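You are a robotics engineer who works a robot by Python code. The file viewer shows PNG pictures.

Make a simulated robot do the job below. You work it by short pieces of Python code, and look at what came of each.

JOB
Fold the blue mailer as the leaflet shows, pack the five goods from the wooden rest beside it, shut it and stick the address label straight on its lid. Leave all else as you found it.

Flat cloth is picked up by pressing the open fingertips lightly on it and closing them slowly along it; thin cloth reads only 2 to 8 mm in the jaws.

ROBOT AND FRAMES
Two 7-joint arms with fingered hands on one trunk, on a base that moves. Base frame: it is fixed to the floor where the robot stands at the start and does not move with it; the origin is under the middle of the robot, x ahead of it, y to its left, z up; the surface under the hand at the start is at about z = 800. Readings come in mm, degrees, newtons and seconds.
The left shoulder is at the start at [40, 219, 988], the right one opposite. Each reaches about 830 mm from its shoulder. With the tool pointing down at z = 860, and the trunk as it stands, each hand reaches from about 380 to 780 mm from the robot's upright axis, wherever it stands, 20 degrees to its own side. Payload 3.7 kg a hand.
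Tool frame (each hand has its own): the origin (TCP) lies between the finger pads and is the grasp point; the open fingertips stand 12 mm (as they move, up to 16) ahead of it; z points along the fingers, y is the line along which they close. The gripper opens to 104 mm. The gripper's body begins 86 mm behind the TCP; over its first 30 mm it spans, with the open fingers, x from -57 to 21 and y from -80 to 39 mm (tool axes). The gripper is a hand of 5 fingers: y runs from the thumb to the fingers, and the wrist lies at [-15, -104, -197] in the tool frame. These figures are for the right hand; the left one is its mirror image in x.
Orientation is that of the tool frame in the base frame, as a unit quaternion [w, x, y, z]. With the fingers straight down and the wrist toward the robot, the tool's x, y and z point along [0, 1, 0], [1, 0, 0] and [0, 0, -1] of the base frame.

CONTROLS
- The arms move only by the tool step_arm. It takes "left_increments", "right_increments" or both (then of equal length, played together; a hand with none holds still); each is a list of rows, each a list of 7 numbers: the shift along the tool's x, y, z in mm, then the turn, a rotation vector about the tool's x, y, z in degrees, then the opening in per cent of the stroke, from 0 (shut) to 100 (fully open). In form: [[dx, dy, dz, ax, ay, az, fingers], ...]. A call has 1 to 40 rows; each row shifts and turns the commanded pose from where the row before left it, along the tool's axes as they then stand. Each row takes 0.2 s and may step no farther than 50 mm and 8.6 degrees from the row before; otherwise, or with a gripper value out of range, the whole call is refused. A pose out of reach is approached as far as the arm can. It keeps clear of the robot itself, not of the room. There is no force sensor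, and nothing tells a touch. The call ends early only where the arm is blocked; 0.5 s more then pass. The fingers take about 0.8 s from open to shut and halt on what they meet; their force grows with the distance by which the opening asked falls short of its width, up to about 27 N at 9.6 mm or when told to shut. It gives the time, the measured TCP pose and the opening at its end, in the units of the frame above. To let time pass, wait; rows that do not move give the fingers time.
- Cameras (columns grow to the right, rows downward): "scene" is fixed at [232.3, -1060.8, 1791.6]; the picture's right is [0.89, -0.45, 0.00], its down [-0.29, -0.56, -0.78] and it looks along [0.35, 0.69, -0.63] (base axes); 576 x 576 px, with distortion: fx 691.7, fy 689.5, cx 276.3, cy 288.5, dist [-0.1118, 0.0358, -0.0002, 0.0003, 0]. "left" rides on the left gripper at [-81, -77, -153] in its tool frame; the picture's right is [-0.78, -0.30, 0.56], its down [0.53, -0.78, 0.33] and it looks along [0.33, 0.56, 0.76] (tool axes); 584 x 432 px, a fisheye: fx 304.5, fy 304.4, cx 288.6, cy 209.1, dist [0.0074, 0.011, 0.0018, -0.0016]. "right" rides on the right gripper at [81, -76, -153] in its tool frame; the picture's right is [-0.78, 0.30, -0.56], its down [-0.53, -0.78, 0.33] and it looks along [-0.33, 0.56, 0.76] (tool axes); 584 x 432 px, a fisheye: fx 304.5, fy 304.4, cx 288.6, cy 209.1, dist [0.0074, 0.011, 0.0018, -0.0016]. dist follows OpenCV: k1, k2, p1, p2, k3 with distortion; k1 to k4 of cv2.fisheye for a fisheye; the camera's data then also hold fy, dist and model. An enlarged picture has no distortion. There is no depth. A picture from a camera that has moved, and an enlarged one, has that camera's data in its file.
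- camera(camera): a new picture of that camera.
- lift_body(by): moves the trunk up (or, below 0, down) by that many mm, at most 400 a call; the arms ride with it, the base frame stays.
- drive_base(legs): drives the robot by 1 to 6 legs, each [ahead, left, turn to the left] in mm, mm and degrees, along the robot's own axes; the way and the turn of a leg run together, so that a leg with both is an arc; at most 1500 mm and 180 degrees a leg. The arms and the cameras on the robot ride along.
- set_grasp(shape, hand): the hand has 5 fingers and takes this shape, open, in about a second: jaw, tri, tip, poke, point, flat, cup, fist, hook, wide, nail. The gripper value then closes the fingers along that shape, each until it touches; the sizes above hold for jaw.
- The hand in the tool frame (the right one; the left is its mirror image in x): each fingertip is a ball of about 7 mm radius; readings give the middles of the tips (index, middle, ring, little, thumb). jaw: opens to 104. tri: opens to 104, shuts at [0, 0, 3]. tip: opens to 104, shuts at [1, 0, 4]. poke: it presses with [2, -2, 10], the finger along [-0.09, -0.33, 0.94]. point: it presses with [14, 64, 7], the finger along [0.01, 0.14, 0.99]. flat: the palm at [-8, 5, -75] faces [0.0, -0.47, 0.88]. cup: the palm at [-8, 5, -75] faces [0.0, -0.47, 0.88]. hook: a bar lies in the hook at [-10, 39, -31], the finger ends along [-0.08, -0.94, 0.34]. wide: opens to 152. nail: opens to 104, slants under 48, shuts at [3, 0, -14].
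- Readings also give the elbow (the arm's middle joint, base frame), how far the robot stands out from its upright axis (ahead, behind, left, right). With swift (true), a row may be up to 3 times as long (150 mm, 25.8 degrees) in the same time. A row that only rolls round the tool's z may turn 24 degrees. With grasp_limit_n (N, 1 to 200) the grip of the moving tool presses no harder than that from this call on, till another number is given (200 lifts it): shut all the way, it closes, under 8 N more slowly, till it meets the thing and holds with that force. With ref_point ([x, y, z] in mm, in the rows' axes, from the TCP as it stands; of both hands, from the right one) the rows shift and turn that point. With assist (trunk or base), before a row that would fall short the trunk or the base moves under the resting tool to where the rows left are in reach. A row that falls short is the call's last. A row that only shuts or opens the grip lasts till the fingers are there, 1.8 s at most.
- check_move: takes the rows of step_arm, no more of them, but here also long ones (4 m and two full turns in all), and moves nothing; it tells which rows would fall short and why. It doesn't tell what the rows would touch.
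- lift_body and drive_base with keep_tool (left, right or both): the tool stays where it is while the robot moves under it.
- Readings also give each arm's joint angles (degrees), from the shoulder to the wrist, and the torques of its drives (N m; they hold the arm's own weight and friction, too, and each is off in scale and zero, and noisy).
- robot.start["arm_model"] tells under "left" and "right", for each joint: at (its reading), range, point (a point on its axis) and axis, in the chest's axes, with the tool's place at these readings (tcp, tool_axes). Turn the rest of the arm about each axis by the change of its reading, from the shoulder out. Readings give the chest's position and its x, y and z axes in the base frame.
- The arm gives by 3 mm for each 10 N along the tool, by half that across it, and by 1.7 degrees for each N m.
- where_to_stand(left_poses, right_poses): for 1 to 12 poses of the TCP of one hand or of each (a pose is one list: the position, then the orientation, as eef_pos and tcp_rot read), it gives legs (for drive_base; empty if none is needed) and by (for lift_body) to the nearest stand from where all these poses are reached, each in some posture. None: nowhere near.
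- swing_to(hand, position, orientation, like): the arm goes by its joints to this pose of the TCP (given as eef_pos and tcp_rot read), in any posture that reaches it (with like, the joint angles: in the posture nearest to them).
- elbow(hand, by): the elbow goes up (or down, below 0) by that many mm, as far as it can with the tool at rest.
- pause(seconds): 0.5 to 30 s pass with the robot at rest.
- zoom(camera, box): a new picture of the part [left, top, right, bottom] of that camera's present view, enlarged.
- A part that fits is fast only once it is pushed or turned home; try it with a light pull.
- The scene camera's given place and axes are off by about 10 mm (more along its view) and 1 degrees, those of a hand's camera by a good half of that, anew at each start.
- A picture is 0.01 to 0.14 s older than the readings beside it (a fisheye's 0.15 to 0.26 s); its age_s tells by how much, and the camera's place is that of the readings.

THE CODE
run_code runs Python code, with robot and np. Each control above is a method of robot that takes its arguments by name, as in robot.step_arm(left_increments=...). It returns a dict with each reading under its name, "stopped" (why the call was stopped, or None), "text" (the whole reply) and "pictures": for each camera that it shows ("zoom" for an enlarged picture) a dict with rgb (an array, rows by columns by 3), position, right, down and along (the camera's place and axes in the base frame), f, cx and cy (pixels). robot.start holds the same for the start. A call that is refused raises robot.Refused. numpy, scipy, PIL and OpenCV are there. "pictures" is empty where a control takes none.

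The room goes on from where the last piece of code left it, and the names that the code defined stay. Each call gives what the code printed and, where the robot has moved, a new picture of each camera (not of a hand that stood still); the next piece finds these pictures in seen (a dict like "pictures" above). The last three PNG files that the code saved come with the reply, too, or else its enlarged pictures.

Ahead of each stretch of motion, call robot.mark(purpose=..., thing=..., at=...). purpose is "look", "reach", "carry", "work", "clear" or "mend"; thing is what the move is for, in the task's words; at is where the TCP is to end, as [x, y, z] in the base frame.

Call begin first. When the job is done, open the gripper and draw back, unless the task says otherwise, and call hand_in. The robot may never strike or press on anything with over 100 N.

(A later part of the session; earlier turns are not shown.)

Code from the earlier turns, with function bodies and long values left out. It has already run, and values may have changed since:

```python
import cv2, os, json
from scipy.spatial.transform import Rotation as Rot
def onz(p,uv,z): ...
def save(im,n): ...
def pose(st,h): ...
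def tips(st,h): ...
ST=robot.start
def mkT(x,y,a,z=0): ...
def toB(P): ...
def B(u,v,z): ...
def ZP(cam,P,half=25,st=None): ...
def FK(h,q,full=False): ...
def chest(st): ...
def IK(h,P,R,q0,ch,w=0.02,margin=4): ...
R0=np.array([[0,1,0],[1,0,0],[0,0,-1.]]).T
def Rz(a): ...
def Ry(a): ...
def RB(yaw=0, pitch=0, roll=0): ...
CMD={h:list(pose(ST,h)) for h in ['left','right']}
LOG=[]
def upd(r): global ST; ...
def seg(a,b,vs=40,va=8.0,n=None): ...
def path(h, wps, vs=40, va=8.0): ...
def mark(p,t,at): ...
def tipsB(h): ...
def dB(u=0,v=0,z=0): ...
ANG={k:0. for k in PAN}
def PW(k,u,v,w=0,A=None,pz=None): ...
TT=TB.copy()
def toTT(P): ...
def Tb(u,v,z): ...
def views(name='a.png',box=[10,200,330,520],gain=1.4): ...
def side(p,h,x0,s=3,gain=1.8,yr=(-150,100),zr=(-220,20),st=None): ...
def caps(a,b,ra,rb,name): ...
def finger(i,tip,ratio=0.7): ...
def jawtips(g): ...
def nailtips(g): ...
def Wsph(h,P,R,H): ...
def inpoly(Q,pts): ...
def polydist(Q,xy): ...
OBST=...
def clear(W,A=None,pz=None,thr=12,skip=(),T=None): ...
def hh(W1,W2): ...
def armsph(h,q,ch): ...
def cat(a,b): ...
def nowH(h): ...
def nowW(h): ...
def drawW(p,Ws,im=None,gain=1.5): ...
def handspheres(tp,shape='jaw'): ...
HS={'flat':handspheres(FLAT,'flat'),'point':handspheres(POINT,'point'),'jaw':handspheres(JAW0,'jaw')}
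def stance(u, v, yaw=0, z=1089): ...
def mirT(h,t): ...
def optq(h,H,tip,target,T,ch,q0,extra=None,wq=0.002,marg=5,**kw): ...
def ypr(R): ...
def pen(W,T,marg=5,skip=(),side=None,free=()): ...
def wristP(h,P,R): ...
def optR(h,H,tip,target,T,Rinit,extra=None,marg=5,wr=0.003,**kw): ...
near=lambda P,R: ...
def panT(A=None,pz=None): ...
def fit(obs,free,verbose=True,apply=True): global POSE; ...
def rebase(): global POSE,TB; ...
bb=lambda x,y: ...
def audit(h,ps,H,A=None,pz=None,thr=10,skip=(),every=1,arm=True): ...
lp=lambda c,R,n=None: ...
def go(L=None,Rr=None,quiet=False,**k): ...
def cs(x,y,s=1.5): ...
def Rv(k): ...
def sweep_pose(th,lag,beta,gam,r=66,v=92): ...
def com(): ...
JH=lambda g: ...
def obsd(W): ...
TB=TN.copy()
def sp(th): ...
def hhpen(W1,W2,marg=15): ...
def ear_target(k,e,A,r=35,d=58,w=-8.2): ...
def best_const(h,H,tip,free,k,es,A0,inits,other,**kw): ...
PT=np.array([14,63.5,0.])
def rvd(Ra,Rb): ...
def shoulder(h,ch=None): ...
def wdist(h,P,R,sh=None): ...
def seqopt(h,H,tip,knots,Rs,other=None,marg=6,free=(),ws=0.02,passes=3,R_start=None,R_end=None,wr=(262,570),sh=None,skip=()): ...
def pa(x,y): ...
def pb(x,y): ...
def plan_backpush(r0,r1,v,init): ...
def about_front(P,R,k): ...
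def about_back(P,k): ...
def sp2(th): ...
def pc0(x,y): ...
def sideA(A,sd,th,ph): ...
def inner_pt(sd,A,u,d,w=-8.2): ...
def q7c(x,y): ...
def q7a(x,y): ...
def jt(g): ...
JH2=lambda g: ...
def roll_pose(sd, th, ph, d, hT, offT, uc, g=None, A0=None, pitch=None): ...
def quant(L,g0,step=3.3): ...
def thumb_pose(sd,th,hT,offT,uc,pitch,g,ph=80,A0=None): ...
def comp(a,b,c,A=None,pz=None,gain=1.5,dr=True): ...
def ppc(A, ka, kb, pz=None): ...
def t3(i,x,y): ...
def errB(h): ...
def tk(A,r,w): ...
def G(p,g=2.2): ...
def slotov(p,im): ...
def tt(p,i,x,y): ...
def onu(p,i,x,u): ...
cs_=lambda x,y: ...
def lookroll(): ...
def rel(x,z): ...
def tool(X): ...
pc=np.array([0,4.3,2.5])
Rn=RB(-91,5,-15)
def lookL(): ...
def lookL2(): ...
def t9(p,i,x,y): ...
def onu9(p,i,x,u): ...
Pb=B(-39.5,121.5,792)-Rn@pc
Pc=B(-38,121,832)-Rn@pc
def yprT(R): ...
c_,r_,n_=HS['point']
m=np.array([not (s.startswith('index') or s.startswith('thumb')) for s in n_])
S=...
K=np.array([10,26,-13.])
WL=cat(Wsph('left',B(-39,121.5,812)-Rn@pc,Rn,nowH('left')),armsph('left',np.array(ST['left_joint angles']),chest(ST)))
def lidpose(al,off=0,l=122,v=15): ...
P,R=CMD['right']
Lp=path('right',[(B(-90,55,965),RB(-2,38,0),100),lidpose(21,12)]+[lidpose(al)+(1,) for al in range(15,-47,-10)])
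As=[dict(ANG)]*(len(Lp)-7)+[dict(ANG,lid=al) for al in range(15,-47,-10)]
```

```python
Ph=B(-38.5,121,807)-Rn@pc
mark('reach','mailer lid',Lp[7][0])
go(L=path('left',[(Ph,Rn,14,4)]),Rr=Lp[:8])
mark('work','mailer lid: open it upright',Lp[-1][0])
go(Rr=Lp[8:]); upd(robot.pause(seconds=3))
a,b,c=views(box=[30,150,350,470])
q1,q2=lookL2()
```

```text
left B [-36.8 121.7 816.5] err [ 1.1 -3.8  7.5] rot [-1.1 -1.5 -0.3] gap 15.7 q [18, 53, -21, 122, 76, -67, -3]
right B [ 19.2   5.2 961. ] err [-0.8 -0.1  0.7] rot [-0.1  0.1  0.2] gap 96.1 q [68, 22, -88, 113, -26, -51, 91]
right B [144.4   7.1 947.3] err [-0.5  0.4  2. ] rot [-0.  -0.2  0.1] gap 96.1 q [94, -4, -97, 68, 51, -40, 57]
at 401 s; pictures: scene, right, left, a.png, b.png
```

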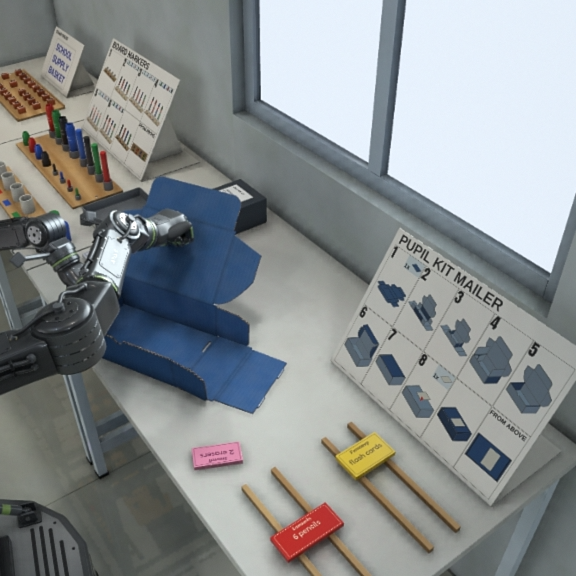

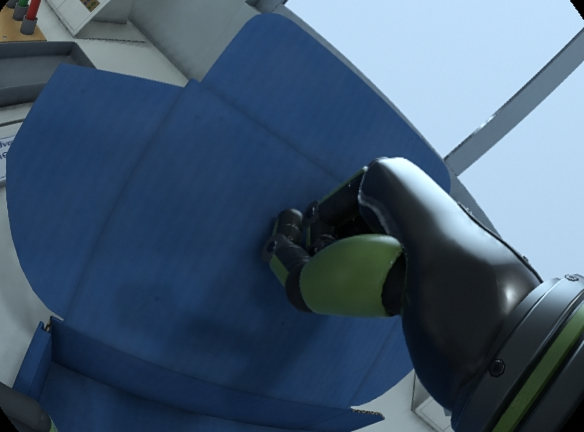

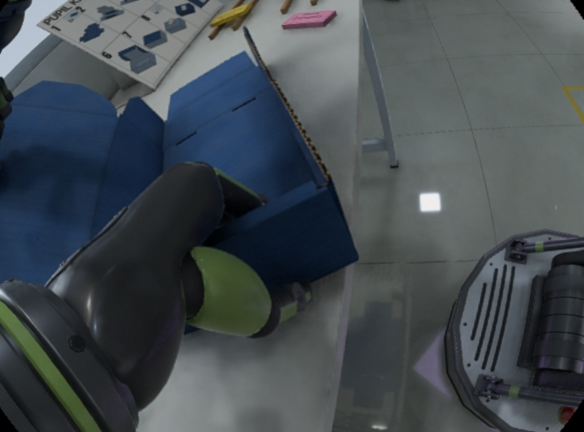

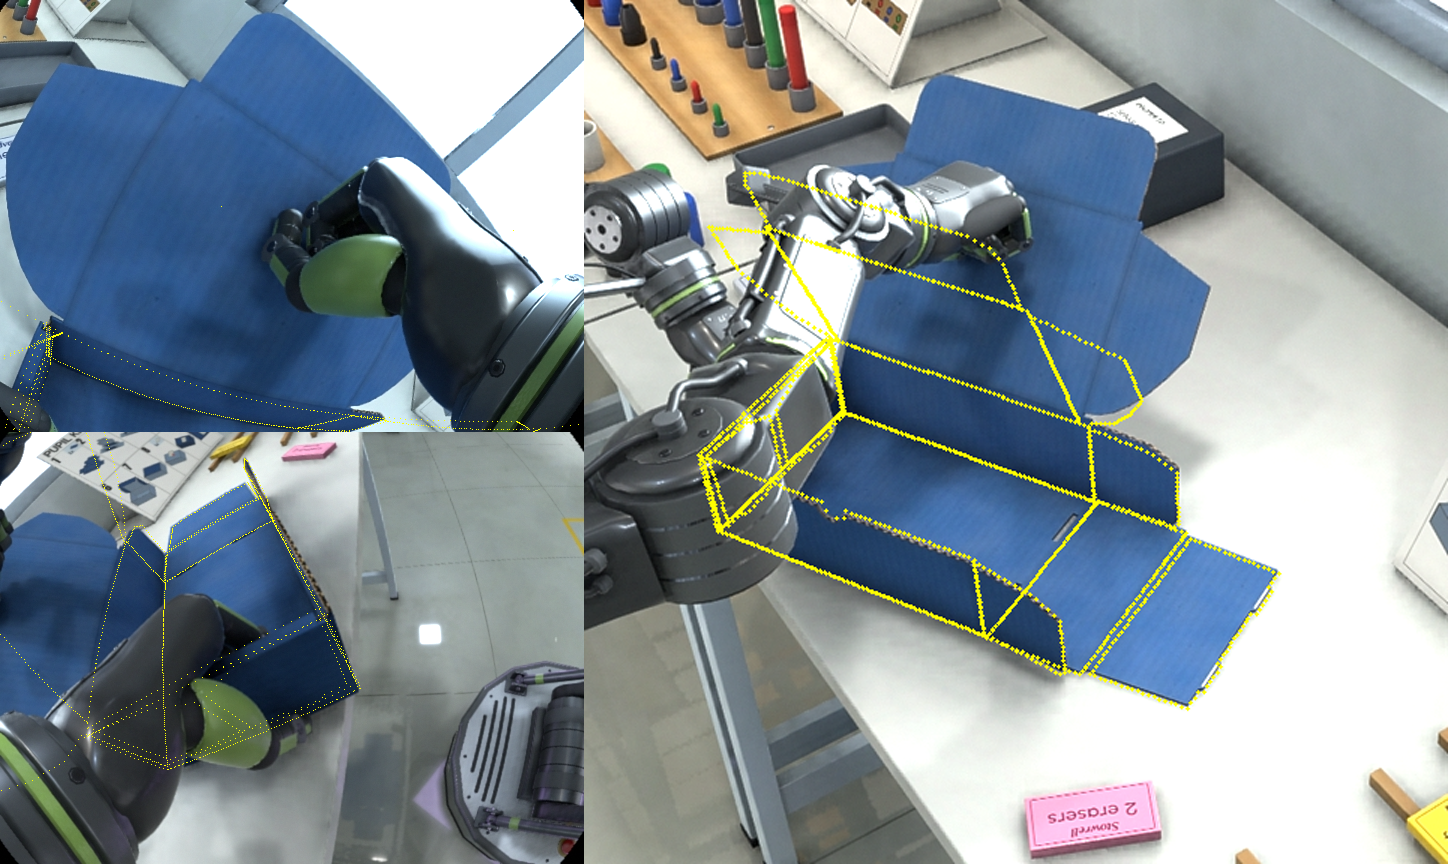

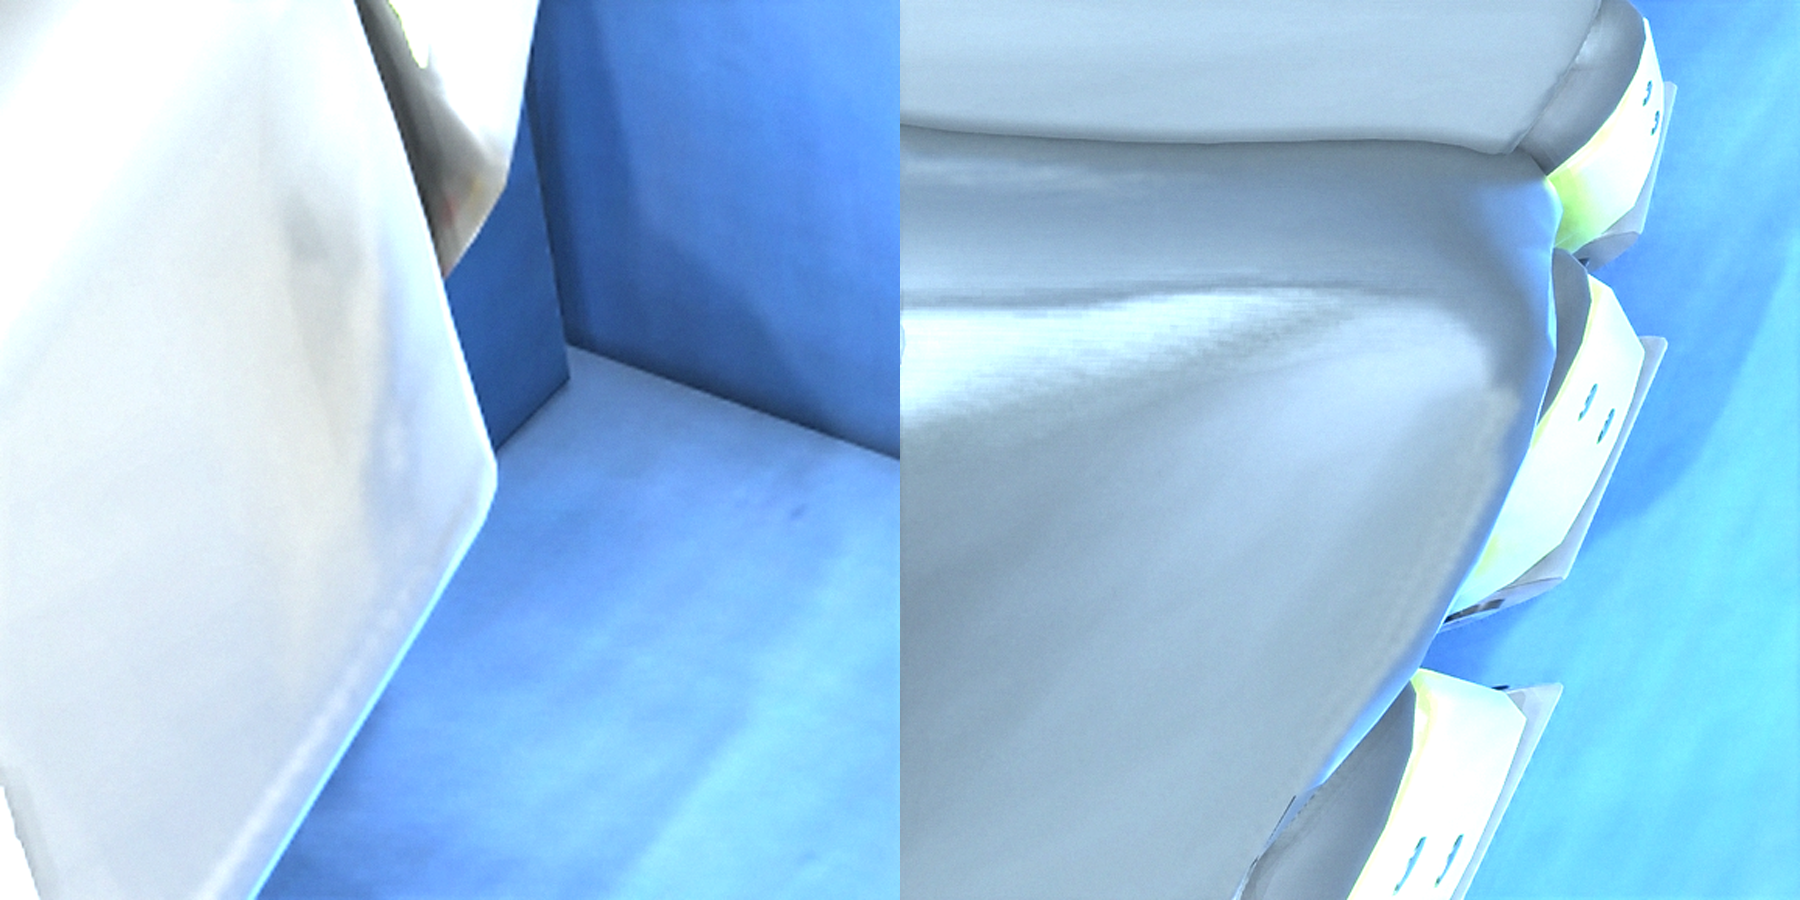

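```python
Lb=path('right',[lidpose(al)+(1,) for al in (-35,-25,-15)]+[(B(10,-20,975),RB(-5,38,0),100,2)])
mark('clear','mailer lid',Lb[-1][0]); go(Rr=Lb)
a,b,c=views(box=[30,150,350,470])
```

```text
right B [  8.7 -21.3 976.5] err [-1.3 -1.3  1.5] rot [ 0.1 -0.4 -0. ] gap 96.1 q [87, 25, -92, 114, 14, -52, 80]
at 403 s; pictures: scene, right, a.png
```

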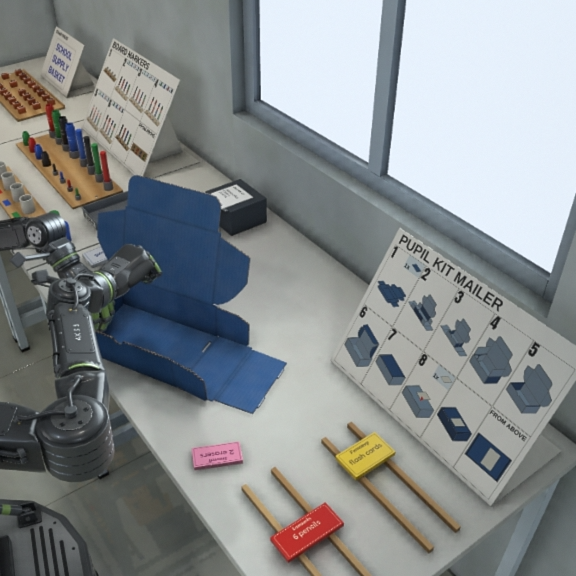

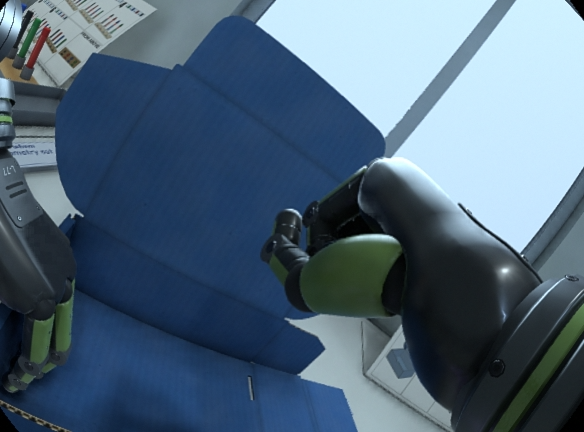

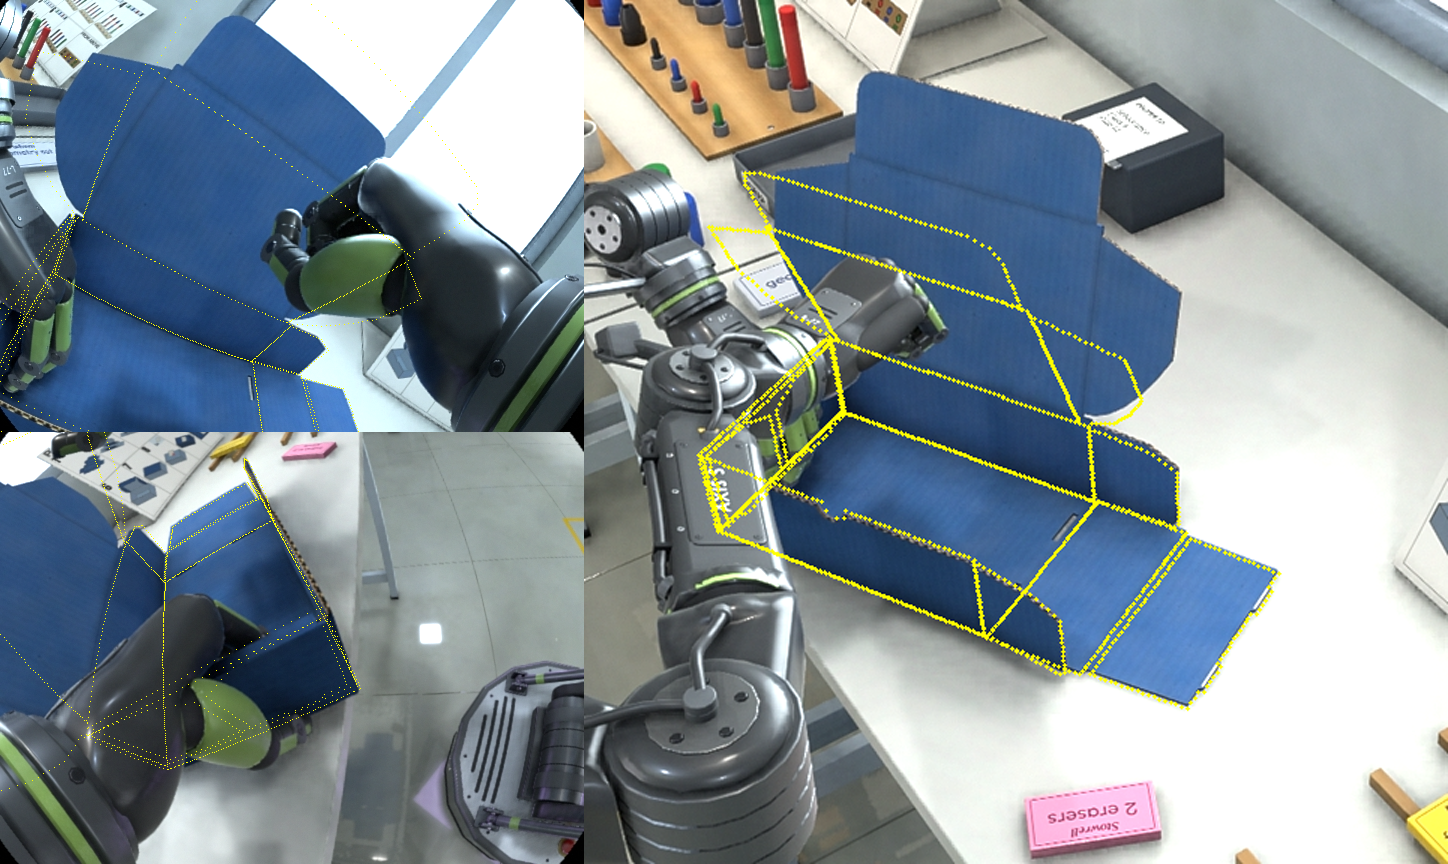

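```python
obs=[(c,cs_(851,154),'lid',(313.7,112.5,0)),(c,cs_(1103,227),'lid',(313.7,-112.5,0)),(c,cs_(1181,292),'fR',(282.5,-182,0)),(c,cs_(774,170),'fL',(282.5,182,0)),(a,[94,54],'fL',(282.5,182,0)),(a,[178,65],'lid',(313.7,112.5,0)),
(c,cs_(1178,468),'eBR',(140,-196,0)),(c,cs_(1092,424),'back',(157,-120.5,0)),(c,cs_(985,99),'tuck',(386.5,-10,0))]
A_,pz_=fit(obs,['back','lid','fL','fR','eBR','tuck'])
# final stance and box pose
TBold=TB.copy()
def boxT(u,v,yaw): 
    T=TT@mkT(u,v,yaw); T[2,3]=TBold[2,3]; return T
TBn=boxT(-84,55,-21)
def chTT(u,v,yaw,z=1092): return (Tb(u,v,0)*[1,1,0]+[0,0,z],TT[:3,:3]@Rz(yaw))
print(chest(ST)[0],toTT(chest(ST)[0]))
chN=chTT(-576,20,15)
q=np.array(ST['left_joint angles'])
for nm,P,R,ch in [('hover now',B(-60,50,935),RB(-35,5,0),chest(ST)),('hover new',B(-60,50,935),RB(-35,5,0),chN),('pinch',B(-79.5,10,840),RB(0,0,0),chN),('pinch end',TBn[:3,:3]@[-79.5,10,840]+TBn[:3,3],TBn[:3,:3]@R0,chN)]:
    q,e=IK('left',P,R,q,ch); print(nm,round(e),np.round(q).astype(int).tolist(),round(wdist('left',P,R,shoulder('left',ch))))
```

```text
{'back': 85.8, 'lid': -13.0, 'fL': 1.9, 'fR': 0.1, 'eBR': -1.1, 'tuck': 6.4} res [0.5 1.3 1.4 2.  4.9 4.2 1.5 0.6 3. ]
[ -43.7  -62.5 1090.5] [-578.7   47.7 1090.5]
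hover now 0 [79, 34, -72, 132, 48, -111, 91] 285
hover new 0 [82, 8, -77, 113, 46, -94, 74] 372
pinch 0 [72, -11, -85, 92, 36, -111, 104] 453
pinch end 0 [74, 23, -83, 114, 46, -74, 56] 366
at 403 s; pictures: none, as the robot has not moved
```

```python
def carry(P,R,T0,T1): M=T1@np.linalg.inv(T0); return M[:3,:3]@P+M[:3,3],M[:3,:3]@R
c0=toTT(B(0,0,800)); y0=np.degrees(np.arctan2((TT[:3,:3].T@TB[:3,:3])[1,0],(TT[:3,:3].T@TB[:3,:3])[0,0])); print(c0,y0)
for pit,rol in [(5,-15),(10,0),(5,10)]:
    Rg=RB(-91,pit,rol); Pg=B(-39,120.5,824)-Rg@pc; q=np.array(ST['left_joint angles'])
    for t in np.linspace(0,1,5):
        T=boxT(c0[0]+(-84-c0[0])*t,c0[1]+(55-c0[1])*t,y0+(-21-y0)*t); P,R=carry(Pg,Rg,TB,T); q,e=IK('left',P,R,q,chest(ST))
        W=cat(Wsph('left',P,R,nowH('left')),armsph('left',q,chest(ST)))
        print(pit,rol,t,round(e),np.round(q).astype(int).tolist(),round(wdist('left',P,R)),[x for x in clear(W,thr=25) if x[0] in OBST])
print(OBST)
```

```text
[-74.5  16.3 800. ] 27.628823257205045
5 -15 0.0 0 [20, 53, -21, 122, 79, -69, -2] 331 [('table', 'ringT', 11.2)]
5 -15 0.25 0 [24, 52, -20, 111, 90, -77, -22] 378 [('table', 'ringT', 11.2)]
5 -15 0.5 0 [31, 49, -22, 99, 97, -88, -38] 427 [('table', 'ringT', 11.2)]
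5 -15 0.75 0 [40, 45, -26, 86, 98, -99, -52] 475 [('table', 'ringT', 11.2)]
5 -15 1.0 0 [49, 40, -31, 71, 97, -109, -67] 520 [('table', 'ringT', 11.2)]
10 0 0.0 0 [12, 54, -19, 133, 62, -63, -1] 283 [('table', 'thumbT', 12.4)]
10 0 0.25 0 [14, 56, -15, 123, 81, -65, -25] 329 [('table', 'thumbT', 12.4)]
10 0 0.5 0 [20, 54, -15, 111, 93, -74, -45] 381 [('table', 'thumbT', 12.4)]
10 0 0.75 0 [29, 50, -18, 97, 99, -87, -61] 434 [('table', 'thumbT', 12.4)]
10 0 1.0 0 [39, 45, -23, 83, 100, -99, -74] 485 [('table', 'thumbT', 12.4)]
5 10 0.0 0 [18, 51, -25, 137, 48, -73, 3] 261 [('table', 'thumbT', 13.9)]
5 10 0.25 0 [16, 57, -19, 129, 68, -66, -19] 298 [('table', 'thumbT', 13.9)]
5 10 0.5 0 [18, 57, -17, 119, 83, -69, -42] 345 [('table', 'thumbT', 13.9)]
5 10 0.75 0 [25, 55, -18, 107, 93, -79, -61] 396 [('table', 'thumbT', 13.9)]
5 10 1.0 0 [34, 50, -22, 94, 97, -90, -76] 447 [('table', 'thumbT', 13.9)]
{'geometry': ((-62, 73), (317, 372), 812.5), 'water': ((98, 235), (310, 380), 812.5), 'erasers': ((-153, -58), (-346, -277), 810.5), 'disp': ((245, 400), (238, 358), 865), 'tray': ((10, 182), (438, 546), 830), 'caps': ((-155, -50), (445, 545), 855), 'rails': ((-130, 130), (-680, -395), 823), 'leaflet': ((198, 395), (-670, -246), 1100), 'markers': ((0, 150), (600, 1100), 930), 'table': ((-197, 440), (-700, 1200), 800.4), 'wall': ((425, 600), (-900, 1500), 2000)}
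at 403 s; pictures: none, as the robot has not moved
```

```python
import time as _t
TBsave=TB.copy(); TB=TBn.copy()
ANG.update(back=87,lid=-13,fL=0,fR=0,tuck=4,front=89,eFR=-3,eBR=-1)
WLp=Wsph('left',B(-79.5,10,840),RB(0,0,0),JH2(0))
def earknots(k,es,A,r=38,d=58):
    out=[]
    for e in es:
        tg,A2=ear_target(k,max(e,0),A,r,d,-8.2+min(e,0)); out.append((tg,panT(A2)))
    return out
def runplan(ch):
    sh=shoulder('right',ch); res={}
    for k,Ri,A in [('eBR',RB(105,20,-27),dict(ANG)),('eFR',RB(85,40,-32),dict(ANG,eBR=88))]:
        es=[-10,15,45,75,105,130,147]; kn=earknots(k,es,A)
        ps,cst=seqopt('right',HS['point'],PT,kn,[Ri]*len(es),other=WLp,marg=6,free=('indexT','index3'),passes=2,sh=sh)
        q=np.array(ST['right_joint angles']); rows_=[]
        for P,R,g in ps:
            q,e=IK('right',P,R,q,ch); rows_.append((ypr(R),round(e),np.round(q).astype(int).tolist()))
        print(k,cst); [print('   ',x) for x in rows_]; res[k]=ps
    return res
t0=_t.time(); r0=runplan(chest(ST)); print(_t.time()-t0)
r1=runplan(chTT(-570,-40,0))
TB=TBsave.copy()
```

```text
eBR [0.0, 2.6, 0.0, 0.0, 0.0, 0.0, 0.0]
    ([108, 23, -22], 0, [85, 28, -111, 50, -9, 63, 54])
    ([112, 26, -20], 0, [84, 28, -111, 50, -8, 68, 53])
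    ([109, 23, -23], 0, [88, 36, -113, 70, -11, 52, 55])
    ([106, 22, -25], 0, [89, 39, -114, 83, -12, 38, 57])
    ([102, 23, -27], 0, [89, 38, -113, 88, -12, 29, 57])
    ([96, 25, -30], 0, [86, 37, -110, 91, -11, 20, 56])
    ([86, 30, -32], 0, [78, 39, -103, 95, -12, 8, 53])
eFR [0.0, 0.1, 0.0, 0.0, 0.0, 0.0, 0.3]
    ([85, 40, -32], 0, [49, 66, -84, 118, -4, 18, 27])
    ([85, 40, -32], 0, [53, 64, -86, 114, -5, 20, 30])
    ([86, 40, -32], 0, [57, 59, -88, 108, -6, 21, 34])
    ([86, 40, -32], 0, [60, 54, -89, 104, -6, 20, 36])
    ([87, 40, -32], 0, [62, 49, -91, 102, -7, 17, 37])
    ([88, 40, -32], 0, [63, 46, -92, 102, -7, 15, 37])
    ([90, 40, -31], 0, [64, 44, -94, 101, -7, 17, 39])
5.8919219970703125
eBR [0.0, 1.8, 0.0, 0.0, 0.0, 0.0, 0.0]
    ([113, 26, -20], 0, [85, 48, -111, 74, -10, 50, 56])
    ([113, 26, -20], 0, [86, 51, -112, 82, -11, 46, 57])
    ([108, 24, -23], 0, [89, 56, -115, 97, -13, 30, 59])
    ([106, 23, -25], 0, [92, 55, -118, 105, -15, 17, 61])
    ([102, 22, -27], 0, [93, 51, -119, 109, -14, 6, 63])
    ([96, 25, -29], 0, [89, 49, -116, 110, -15, -2, 63])
    ([86, 30, -32], 0, [78, 49, -108, 112, -21, -14, 64])
eFR [0.0, 0.1, 0.0, 0.0, 0.0, 0.0, 0.3]
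    ([85, 40, -32], 0, [70, 70, -122, 134, -81, -25, 102])
    ([85, 40, -32], 0, [73, 70, -121, 130, -87, -23, 111])
    ([86, 40, -32], 0, [75, 67, -119, 125, -90, -21, 119])
    ([86, 40, -32], 0, [76, 62, -118, 121, -87, -21, 119])
    ([87, 40, -32], 0, [77, 56, -117, 119, -77, -21, 112])
    ([88, 40, -32], 0, [78, 51, -118, 118, -71, -23, 108])
    ([90, 40, -31], 0, [77, 49, -117, 117, -74, -20, 111])
at 403 s; pictures: none, as the robot has not moved
```

```python
TB=TBn.copy(); A1=dict(ANG,eBR=88,eFR=88)
def rep(h,P,R,H,A,q,ch=None,thr=10,skip=()):
    ch=ch or chest(ST); q,e=IK(h,P,R,q,ch); W=cat(Wsph(h,P,R,H),armsph(h,q,ch))
    print(ypr(R),round(e),np.round(q).astype(int).tolist(),round(wdist(h,P,R,shoulder(h,ch))),clear(W,A,thr=thr,skip=skip),hh(W,WLp)[0]); return q
q=np.array([60,54,-89,104,-6,20,36.])
R=RB(65,49,-13); q=rep('right',B(-52,-268,788)-R@PT,R,HS['point'],A1,q)
for th,ph in [(10,8),(25,20),(45,45),(60,65)]:
    A=sideA(A1,'R',th,ph); R=RB(65+25*th/60,50,-13+13*th/60); q=rep('right',inner_pt('R',A,-40,58)-R@PT,R,HS['point'],A,q)
for th,ph,d,hT,off in [(60,65,58,30,25),(72,90,58,35,8),(85,110,55,40,0),(89,135,52,45,-1),(90,160,52,35,-1.5),(90,178,52,30,-1.5)]:
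    P,R,g,A=roll_pose('R',th,ph,d,hT,off,-30,A0=A1); print(round(g),end=' '); q=rep('right',P,R,JH2(g),A,q)
R=RB(91,5,15); q=rep('right',B(-30,-121,820)-R@pc,R,JH2(5),A,q)
TB=TBsave.copy()
```

```text
[65, 49, -13] 0 [29, 69, -75, 103, 27, 34, 9] 410 [('iR', 'index2', -1.4)] 263.6
[69, 50, -11] 0 [38, 70, -79, 103, 20, 36, 23] 410 [('iR', 'index2', -0.0)] 255.9
[75, 50, -8] 0 [50, 70, -83, 106, 11, 36, 40] 401 [('iR', 'indexT', 0.7)] 222.7
[84, 50, -3] 0 [64, 63, -90, 106, 4, 35, 58] 401 [('iR', 'indexT', 0.6)] 162.2
[90, 50, 0] 0 [69, 52, -93, 101, 3, 35, 65] 421 [('iR', 'indexT', 0.2)] 118.0
100 [90, 75, 0] 0 [48, 43, -80, 87, 17, 55, 44] 469 [('iR', 'middleT', 0.0), ('table', 'wrist6', -4.3)] 119.0
79 [90, 54, 0] 0 [66, 45, -92, 98, 9, 32, 57] 429 [('oR', 'thumb2', 7.7), ('iR', 'indexT', -0.0)] 78.1
57 [90, 30, 0] 0 [97, 35, -120, 103, 7, 16, 75] 411 [('eFR', 'thumb2', 3.9), ('oR', 'thumb2', -1.2), ('iR', 'indexT', -0.1)] 60.2
39 [90, 7, 0] 0 [120, 12, -141, 100, 11, 16, 94] 422 [('eFR', 'thumb2', -1.7), ('oR', 'thumb2', -3.7), ('sR', 'thumb1', 4.9), ('iR', 'indexT', -0.1)] 62.9
22 [90, -1, 0] 0 [121, 7, -143, 98, -3, 18, 110] 431 [('eFR', 'thumb2', -3.2), ('oR', 'thumb2', -4.2), ('sR', 'thumb1', 5.4), ('iR', 'indexT', -0.1)] 62.1
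7 [90, -6, 0] 0 [121, 5, -143, 97, -13, 20, 122] 435 [('eFR', 'thumb2', -3.1), ('oR', 'thumb2', -4.2), ('sR', 'thumb1', 6.4), ('iR', 'indexT', -0.1)] 64.4
[91, 5, 15] 0 [107, 17, -134, 87, -8, 35, 111] 470 [('floor', 'ringT', 5.9), ('eFR', 'indexT', -1.7), ('eBR', 'littleT', 1.4), ('oR', 'indexT', -0.4), ('sR', 'little1', -2.7), ('iR', 'middleT', -7.7), ('table', 'ringT', 7.9)] 93.4
at 403 s; pictures: none, as the robot has not moved
```

```python
def Bn(u,v,z): return TBn[:3,:3]@np.array([u,v,z],float)+TBn[:3,3]
TB=TBn.copy(); Rw=RB(108,25,-20); Pw=B(95,-265,872)-Rw@PT; TB=TBsave.copy()
print(toB(Pw),ypr(Rw),toTT(Pw))
Rr1=path('right',[(B(-10,-150,965),RB(25,33,-8),100),(Pw,Rw,100)],vs=38)
audit('right',Rr1,HS['fist'],thr=25)
Rg=RB(-91,8,-5); Pg=B(-39,120.5,826)-Rg@pc
Lc=[]; q=np.array(ST['left_joint angles'])
for t in np.linspace(0,1,15)[1:]:
    s=t*t*(3-2*t)*0.6+0.4*t
    T=boxT(c0[0]+(-84-c0[0])*s,c0[1]+(55-c0[1])*s,y0+(-21.5-y0)*s); Lc.append((*carry(Pg,Rg,TB,T),0))
    TB=T; cl=clear(Wsph('right',Pw,Rw,HS['fist']),thr=30); er=toTT(np.array([PW('iR',74,-288),PW('iR',-74,-288)])); TB=TBsave.copy(); print(cl,er[:,:2].round(0).tolist())
print(clear(Wsph('left',Pg,Rg,JH2(5)),thr=5))
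```

```text
[-136.7 -268.7  851.6] [59, 25, -20] [ -71.  -285.1  851.6]
0 ik 0 [91, 31, -96, 109, 20, -35, 74] []
1 ik 0 [99, 34, -105, 103, 25, -17, 69] []
2 ik 0 [86, 37, -88, 95, 89, -18, -8] []
3 ik 0 [76, 36, -72, 85, 110, -34, -43] []
4 ik 0 [71, 37, -66, 81, 117, -42, -58] []
5 ik 0 [68, 38, -62, 77, 122, -50, -71] []
6 ik 0 [67, 38, -60, 71, 126, -59, -81] []
7 ik 0 [66, 38, -59, 64, 128, -67, -91] []
8 ik 0 [66, 37, -59, 57, 129, -76, -101] []
9 ik 0 [67, 35, -59, 47, 128, -85, -111] []
[] [[117.0, -209.0], [-16.0, -274.0]]
[] [[106.0, -216.0], [-30.0, -274.0]]
[] [[92.0, -223.0], [-47.0, -274.0]]
[] [[75.0, -231.0], [-68.0, -272.0]]
[] [[55.0, -238.0], [-90.0, -268.0]]
[] [[33.0, -244.0], [-114.0, -263.0]]
[] [[10.0, -248.0], [-138.0, -256.0]]
[] [[-14.0, -251.0], [-162.0, -247.0]]
[] [[-37.0, -251.0], [-184.0, -236.0]]
[] [[-59.0, -251.0], [-205.0, -225.0]]
[] [[-79.0, -248.0], [-223.0, -213.0]]
[] [[-97.0, -246.0], [-238.0, -202.0]]
[] [[-111.0, -243.0], [-250.0, -193.0]]
[] [[-121.0, -240.0], [-258.0, -186.0]]
[('eFL', 'indexT', -2.6), ('eBL', 'littleT', -1.0), ('oL', 'indexT', 0.2), ('sL', 'middle1', -0.2), ('iL', 'indexT', -5.8)]
at 403 s; pictures: none, as the robot has not moved
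```

```python
E=toTT(onz(c,[cs_(*x) for x in [(1026,793),(1152,783),(1161,832),(1031,843)]],810.4)); print(E.round(1),E.mean(0))
def jpath(h,q1,g,n=None,q0=None,ch=None,vs=38,va=7.8):
    # rows along a straight joint path, corrected so that both ends are exact
    ch=ch or chest(ST); q0=np.array(ST[h+'_joint angles']) if q0 is None else q0
    def F(q): p,r=FK(h,q); return ch[1]@p+ch[0],ch[1]@r
    qa,_=IK(h,*CMD[h],q0,ch) if q0 is not None else (q0,0)
    for n in range(2,60):
        ps=[F(qa+(q1-qa)*t) for t in np.linspace(0,1,n+1)]
        if all(np.linalg.norm(ps[i+1][0]-ps[i][0])<vs and np.linalg.norm(rvd(ps[i+1][1],ps[i][1]))<va for i in range(n)): break
    return [(p,r,g) for p,r in ps[1:]]
TBn=boxT(-84,62,-21)
TB=TBn.copy(); Rw=RB(100,25,-22); Pw=B(60,-258,885)-Rw@PT; TB=TBsave.copy()
qw,e=IK('right',Pw,Rw,np.array([85,28,-111,50,-9,63,54.]),chest(ST)); print(qw,e)
Rr1=jpath('right',qw,100); print([toTT(p).round(0).tolist() for p,r,g in Rr1])
audit('right',Rr1,HS['fist'],thr=25)
Lc=[]
for t in np.linspace(0,1,15)[1:]:
    s=t*t*(3-2*t)*0.6+0.4*t; sv=np.sin(min(1,t*1.9)*np.pi/2)
    T=boxT(c0[0]+(-84-c0[0])*s,c0[1]+(62-c0[1])*sv,y0+(-21.5-y0)*s); Lc.append((*carry(Pg,Rg,TB,T),0))
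    TB=T; cl=clear(Wsph('right',Pw,Rw,HS['fist']),thr=30); er=toTT(np.array([PW('iR',74,-288),PW('iR',-74,-288)])); TB=TBsave.copy(); print(cl,er[:,:2].round(0).tolist())
```

```text
[[-138.9 -274.7  810.4]
 [ -66.5 -316.8  810.4]
 [ -83.5 -353.2  810.4]
 [-156.6 -311.1  810.4]] [-111.4 -313.9  810.4]
[  93.1   50.7 -113.5   77.7  -11.1   53.1   58.9] 0.010035216987923173
[[-45.0, -6.0, 973.0], [-35.0, -16.0, 970.0], [-27.0, -29.0, 966.0], [-22.0, -43.0, 961.0], [-18.0, -58.0, 955.0], [-18.0, -76.0, 948.0], [-19.0, -94.0, 939.0], [-24.0, -115.0, 930.0], [-31.0, -136.0, 919.0], [-41.0, -159.0, 908.0], [-53.0, -183.0, 897.0], [-69.0, -208.0, 886.0], [-87.0, -235.0, 875.0], [-109.0, -261.0, 865.0]]
0 ik 0 [87, 26, -93, 110, 13, -44, 78] []
1 ik 0 [87, 28, -94, 108, 11, -37, 76] []
2 ik 0 [87, 30, -95, 105, 10, -29, 73] []
3 ik 0 [88, 32, -97, 103, 9, -22, 71] []
4 ik 0 [89, 34, -98, 100, 8, -14, 69] []
5 ik 0 [89, 36, -101, 98, 6, -7, 68] []
6 ik 0 [90, 38, -103, 95, 5, 1, 66] []
7 ik 0 [91, 39, -105, 93, 3, 8, 65] []
8 ik 0 [92, 41, -107, 90, 1, 16, 64] []
9 ik 0 [93, 43, -109, 88, -1, 23, 63] []
10 ik 0 [93, 45, -111, 85, -3, 31, 61] []
11 ik 0 [94, 47, -113, 83, -5, 38, 60] []
12 ik 0 [94, 48, -114, 80, -7, 45, 59] []
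13 ik 0 [94, 50, -116, 78, -9, 53, 58] []
[] [[117.0, -201.0], [-16.0, -265.0]]
[] [[106.0, -200.0], [-30.0, -259.0]]
[] [[92.0, -202.0], [-47.0, -252.0]]
[] [[75.0, -205.0], [-68.0, -246.0]]
[] [[55.0, -210.0], [-90.0, -241.0]]
[] [[33.0, -216.0], [-114.0, -235.0]]
[] [[10.0, -222.0], [-138.0, -230.0]]
[] [[-14.0, -228.0], [-162.0, -224.0]]
[] [[-37.0, -232.0], [-184.0, -217.0]]
[] [[-59.0, -234.0], [-205.0, -209.0]]
[] [[-79.0, -235.0], [-223.0, -200.0]]
[] [[-97.0, -235.0], [-238.0, -192.0]]
[] [[-111.0, -234.0], [-250.0, -184.0]]
[] [[-121.0, -233.0], [-258.0, -179.0]]
at 403 s; pictures: none, as the robot has not moved
```

```python
mark('reach','mailer right back ear',Rr1[-1][0])
go(L=path('left',[(Pg,Rg,14,3)]),Rr=Rr1)
mark('carry','mailer: turn it for the right end',Lc[-1][0])
go(L=[(Pg,Rg,0)]*2+Lc,grasp_limit_n=14)
TB=TBn.copy(); POSE=[0.]*6
a,b,c=views(box=[30,170,350,490])
```

```text
left B [-38.  124.2 827.4] err [ 0.7 -0.9 -0.5] rot [ 0.4 -0.1 -0.2] gap 8.1 q [17, 55, -21, 130, 68, -66, 0]
right B [-159.1 -231.7  864.1] err [ 0.  -1.7 -1.3] rot [-0.1 -0.3 -0. ] gap 96.1 q [94, 51, -115, 78, -10, 53, 57]
left B [ 81.4 154.2 826.5] err [-0.6 -1.8 -1.4] rot [0.1 0.  0.2] gap 6.7 q [44, 46, -29, 80, 101, -101, -72]
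at 410 s; pictures: scene, right, left, a.png
```

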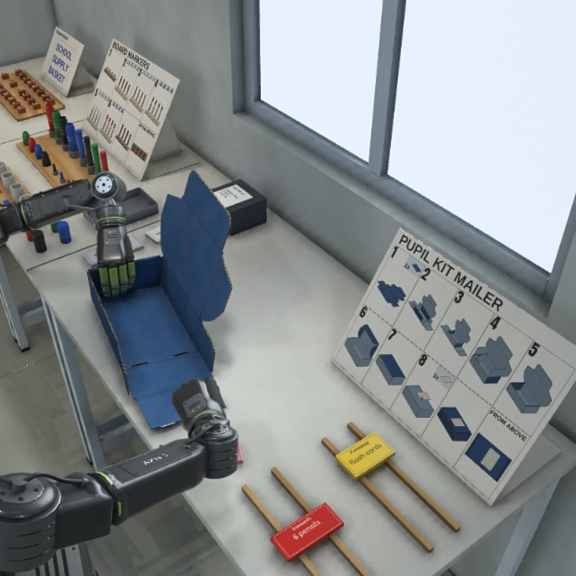

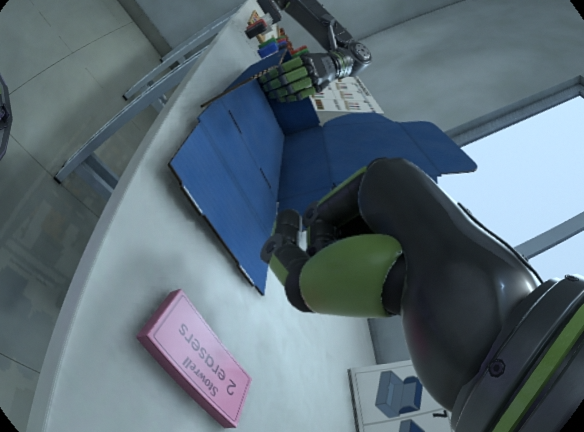

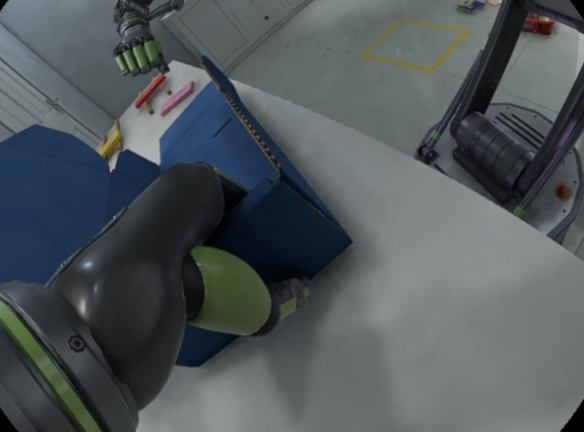

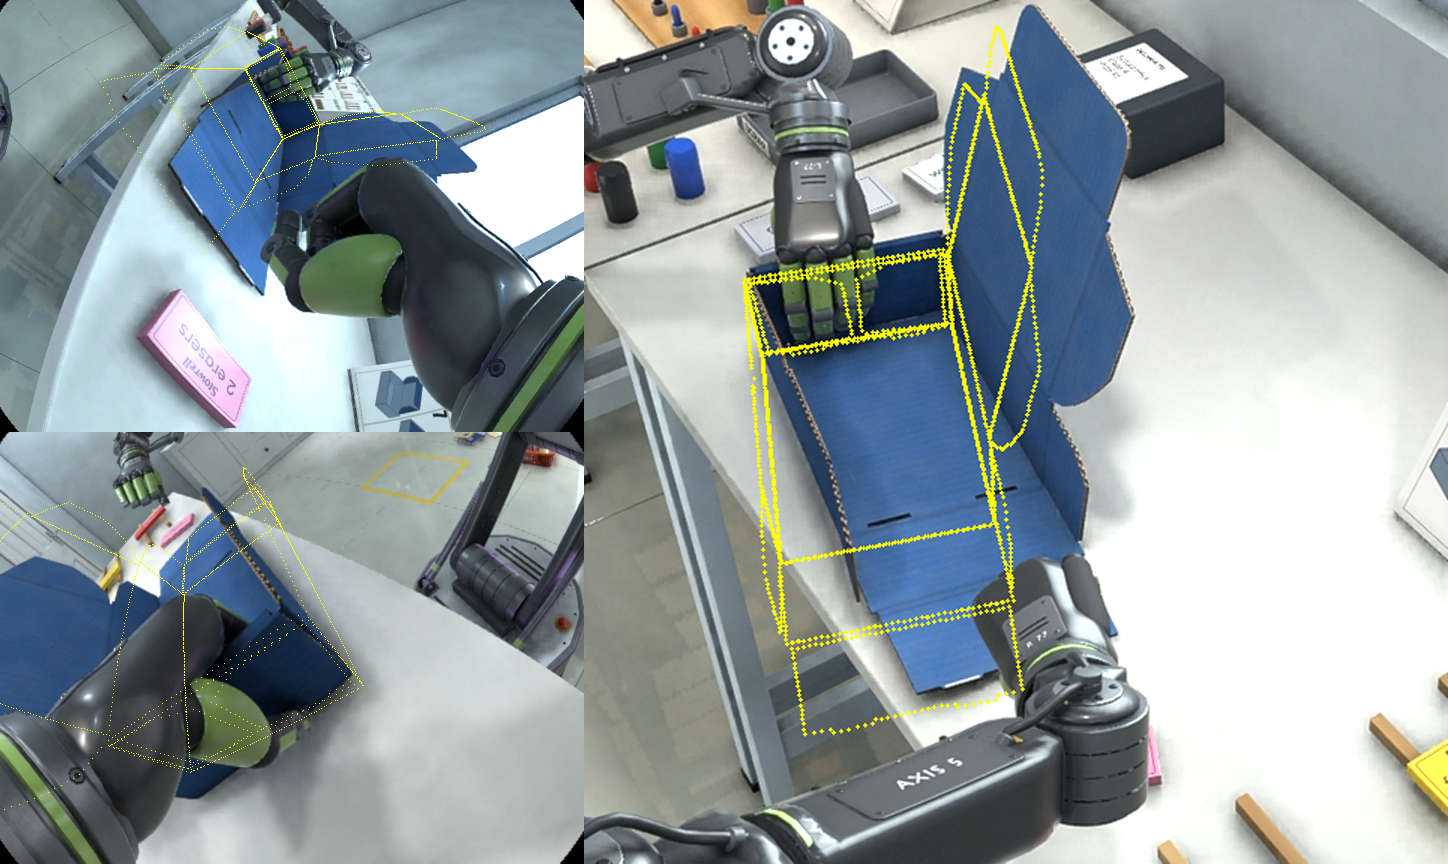

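```python
s1=ZP('scene',B(0,120,850),45); s2=ZP('scene',B(40,-190,810),60); s3=ZP('right',B(0,-200,820),110)
save(np.hstack([cv2.resize(G(x,1.8),(640,640)) for x in (s1,s2,s3)]),'b.png')
```

```text
at 410 s; pictures: b.png
```

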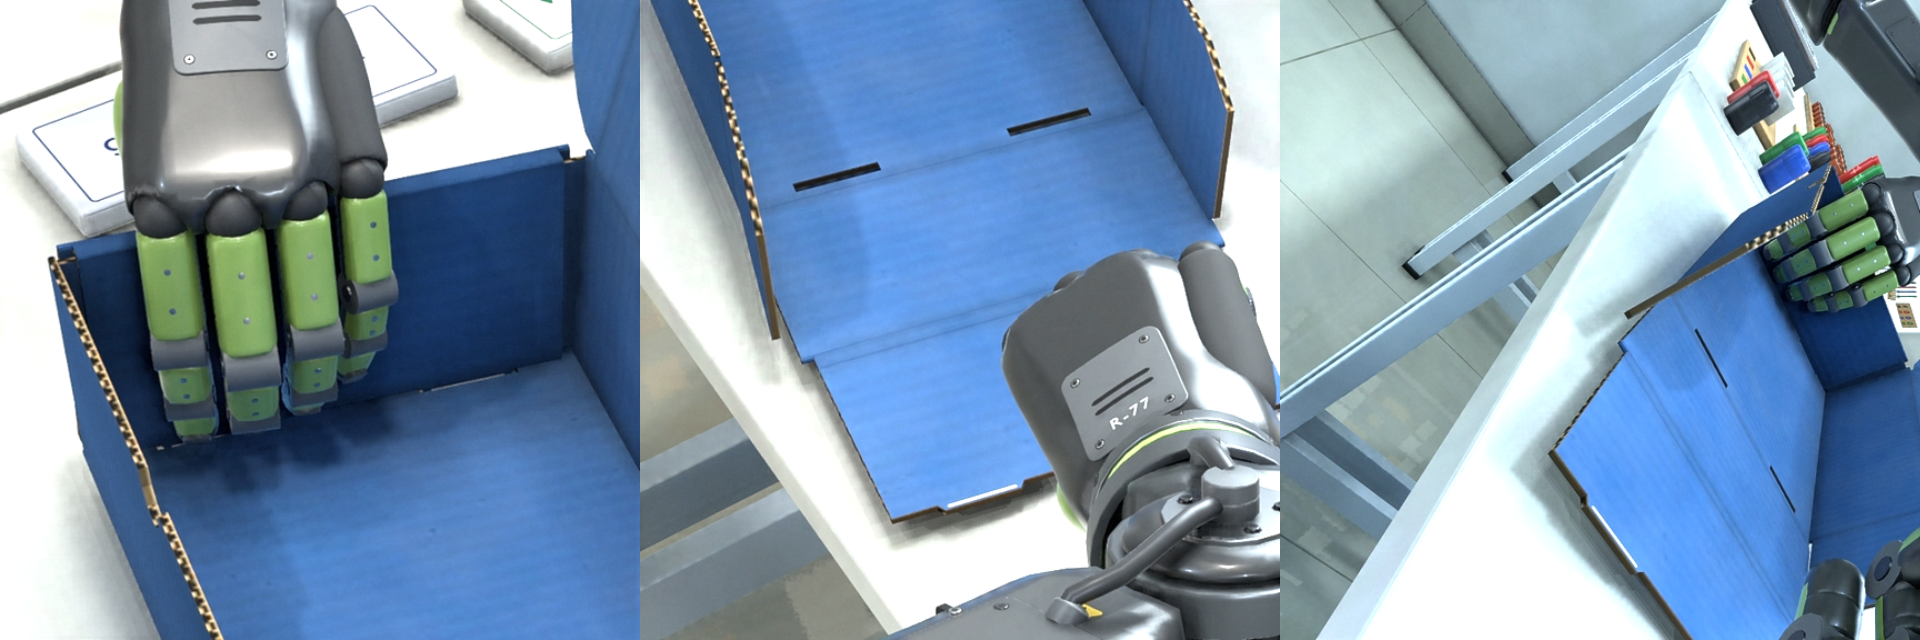

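```python
obs=[(s1,tt(s1,0,57,246),'oL',(-80.5,202.5,0)),(s1,tt(s1,0,84,452),'floor',(-80.5,123.3,0)),(s1,tt(s1,0,561,357),'floor',(73.6,115.3,2)),(s1,tt(s1,0,568,147),'sL',(77,202.5,-1)),
(s2,tt(s2,1,794,188),'floor',(-58.2,-117.6,1)),(s2,tt(s2,1,1089,112),'floor',(58.2,-117.6,1)),(s2,tt(s2,1,893,519),'iR',(-73.6,-285.5,1)),(s2,tt(s2,1,803,361),'oR',(-80.5,-202.5,1)),
(s3,tt(s3,2,1552,453),'iR',(-73.6,-285.5,1)),(s3,tt(s3,2,1697,330),'floor',(-58.2,-117.6,1)),(s3,tt(s3,2,1794,512),'floor',(58.2,-117.6,1)),(s3,tt(s3,2,1619,343),'oR',(-80.5,-202.5,1)),(a,[263,293],'iR',(73.6,-285.5,1)),
(s2,tt(s2,1,1229,110),'eBR',(140,-196,0)),(s2,tt(s2,1,759,238),'eFR',(-140,-196,0)),(b,[352,673-432],'floor',(-80.5,124.3,0))]
A_,pz_=fit(obs,['u','v','yaw','z','pitch','roll','oR','eBR','eFR'],apply=True)
print(toB(PW('floor',-80,-123)),toB(PW('floor',80,-123)),toB(PW('floor',-80,123)),toB(PW('floor',80,123)),toB(PW('iR',0,-288)))
```

```text
{'u': 22.7, 'v': 12.0, 'yaw': 10.8, 'z': 6.8, 'pitch': 4.5, 'roll': -0.0, 'oR': -0.0, 'eBR': -0.7, 'eFR': -8.3} res [1.  0.3 1.2 2.8 1.1 0.7 0.6 0.8 0.7 2.4 1.4 1.2 2.2 0.4 1.1 0.8]
[ -32.5 -123.8  814.5] [124.2 -93.8 802. ] [-78.8 117.8 814.4] [ 77.9 147.8 801.9] [  76.9 -270.8  808.2]
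at 410 s; pictures: none, as the robot has not moved
```

```python
POSE=[POSE[0],POSE[1],POSE[2],0,0,0]; rebase(); ANG.update(oR=0,eFR=-5)
P,R=CMD['left']; print(toB(P),ypr(R))
Q=TB[:3,:3]@Ry(-4)@TB[:3,:3].T; o=B(79.5,0,801); Pd=o+Q@(P-o); Rd=Q@R
Ll=path('left',[(Pd,Rd,0,1),(Pd,Rd,26,1),(Pd+dB(0,-2,78),RB(-92,5,-3),30,3)])
Phv=B(-79.5,10,915); Rhv=RB(0,4,0)
qs,_=IK('left',Ll[-1][0],Ll[-1][1],np.array(ST['left_joint angles']),chest(ST))
Lm=seg(Ll[-1],(B(-62,70,925),RB(-46,5,0),30))+seg((B(-62,70,925),RB(-46,5,0),30),(Phv,Rhv,30))
audit('left',Ll+Lm,JH2,thr=8)
```

```text
[-37.9 122.7 827.9] [-102, 8, -5]
0 ik 0 [41, 47, -27, 83, 100, -98, -75] [('floor', 'middleT', 6.9), ('eFL', 'indexT', -4.3), ('eBL', 'littleT', 8.0), ('oL', 'thumb2', -3.0), ('sL', 'index1', 0.7), ('iL', 'indexT', -7.5), ('table', 'thumbT', 7.9)]
1 ik 0 [41, 47, -27, 83, 100, -98, -75] [('floor', 'middleT', 5.7), ('eFL', 'index1', 7.0), ('sL', 'index1', 2.9), ('iL', 'index1', 2.9), ('table', 'thumbT', 3.6)]
2 ik 0 [43, 49, -26, 86, 101, -98, -68] [('sL', 'middle2', 7.2), ('iL', 'middle2', 7.2)]
3 ik 0 [45, 50, -26, 88, 101, -98, -62] []
4 ik 0 [47, 51, -25, 90, 102, -98, -55] []
5 ik 0 [44, 53, -23, 96, 100, -93, -47] []
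6 ik 0 [41, 55, -22, 103, 97, -88, -38] []
7 ik 0 [39, 56, -20, 108, 93, -83, -28] []
8 ik 0 [38, 57, -20, 114, 88, -80, -17] []
9 ik 0 [37, 58, -20, 119, 82, -79, -6] []
10 ik 0 [37, 57, -20, 124, 75, -80, 6] []
11 ik 0 [38, 55, -22, 128, 67, -82, 17] []
12 ik 0 [40, 53, -25, 132, 59, -87, 28] []
13 ik 0 [42, 49, -28, 134, 52, -94, 38] []
14 ik 0 [44, 45, -32, 136, 45, -101, 47] []
15 ik 0 [46, 40, -36, 137, 38, -109, 54] []
16 ik 0 [57, 41, -50, 136, 39, -111, 70] []
at 410 s; pictures: none, as the robot has not moved
```

```python
cB=toTT(B(0,0,800)); yB=yprT(RB())[0]; print(cB,yB)
TBsave=TB.copy()
for tb,nm in [(TBsave,'now'),(boxT(-82,66,-21),'end')]:
  TB=tb
  for v,pit,z in [(10,0,915),(10,0,840),(10,-8,840),(-12,0,840),(-12,-8,840),(-12,-8,915)]:
    P=B(-79.5,v,z); R=RB(0,pit,0); best=[]
    for q0 in ([57,41,-50,136,39,-111,70],[85,20,-90,125,50,-75,75]):
        q,e=IK('left',P,R,np.array(q0,float),chest(ST)); best.append((round(e),np.round(q).astype(int).tolist()))
    s=''
    if nm=='end' and z==840:
        W=Wsph('left',P,R,JH2(0)); M=tb@np.linalg.inv(TBn)
        s=[hh(Wsph('right',M[:3,:3]@p+M[:3,3],M[:3,:3]@r,HS['point']),W)[0] for p,r,g in r0['eFR']]
    print(nm,v,pit,z,round(wdist('left',P,R)),best,s)
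TB=TBsave.copy()
```

```text
[-58.5  65.1 800. ] -10
now 10 0 915 278 [(0, [59, 42, -50, 134, 45, -111, 71]), (0, [91, 51, -86, 134, 57, -91, 87])] 
now 10 0 840 283 [(0, [48, 44, -55, 133, 32, -101, 70]), (0, [81, 50, -93, 133, 42, -86, 90])] 
now 10 -8 840 308 [(0, [50, 42, -52, 127, 41, -104, 67]), (0, [84, 50, -92, 127, 54, -84, 85])] 
now -12 0 840 290 [(0, [49, 39, -57, 131, 30, -104, 72]), (0, [82, 46, -93, 131, 42, -88, 93])] 
now -12 -8 840 314 [(0, [51, 37, -54, 126, 40, -106, 69]), (0, [84, 45, -92, 126, 54, -86, 88])] 
now -12 -8 915 313 [(0, [66, 38, -55, 126, 54, -111, 74]), (0, [92, 45, -85, 126, 66, -92, 85])] 
end 10 0 915 256 [(0, [55, 48, -45, 138, 50, -104, 61]), (0, [91, 58, -86, 138, 58, -83, 76])] 
end 10 0 840 261 [(0, [45, 51, -53, 137, 37, -92, 62]), (0, [81, 58, -94, 137, 42, -77, 80])] [176.6, 174.4, 164.2, 143.9, 116.4, 91.5, 75.8]
end 10 -8 840 287 [(0, [48, 48, -51, 132, 46, -97, 59]), (0, [84, 56, -93, 132, 54, -78, 75])] [176.6, 174.4, 163.6, 142.7, 114.9, 90.1, 74.9]
end -12 0 840 262 [(0, [47, 47, -55, 137, 35, -96, 64]), (0, [81, 53, -94, 137, 42, -81, 83])] [154.9, 152.5, 142.5, 122.8, 96.1, 71.3, 55.2]
end -12 -8 840 287 [(0, [49, 44, -53, 132, 44, -100, 61]), (0, [84, 51, -93, 132, 54, -80, 78])] [154.9, 152.4, 141.9, 121.5, 94.3, 69.7, 54.0]
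end -12 -8 915 286 [(0, [58, 40, -46, 132, 55, -111, 62]), (0, [92, 51, -85, 132, 68, -87, 75])]
at 410 s; pictures: none, as the robot has not moved
```

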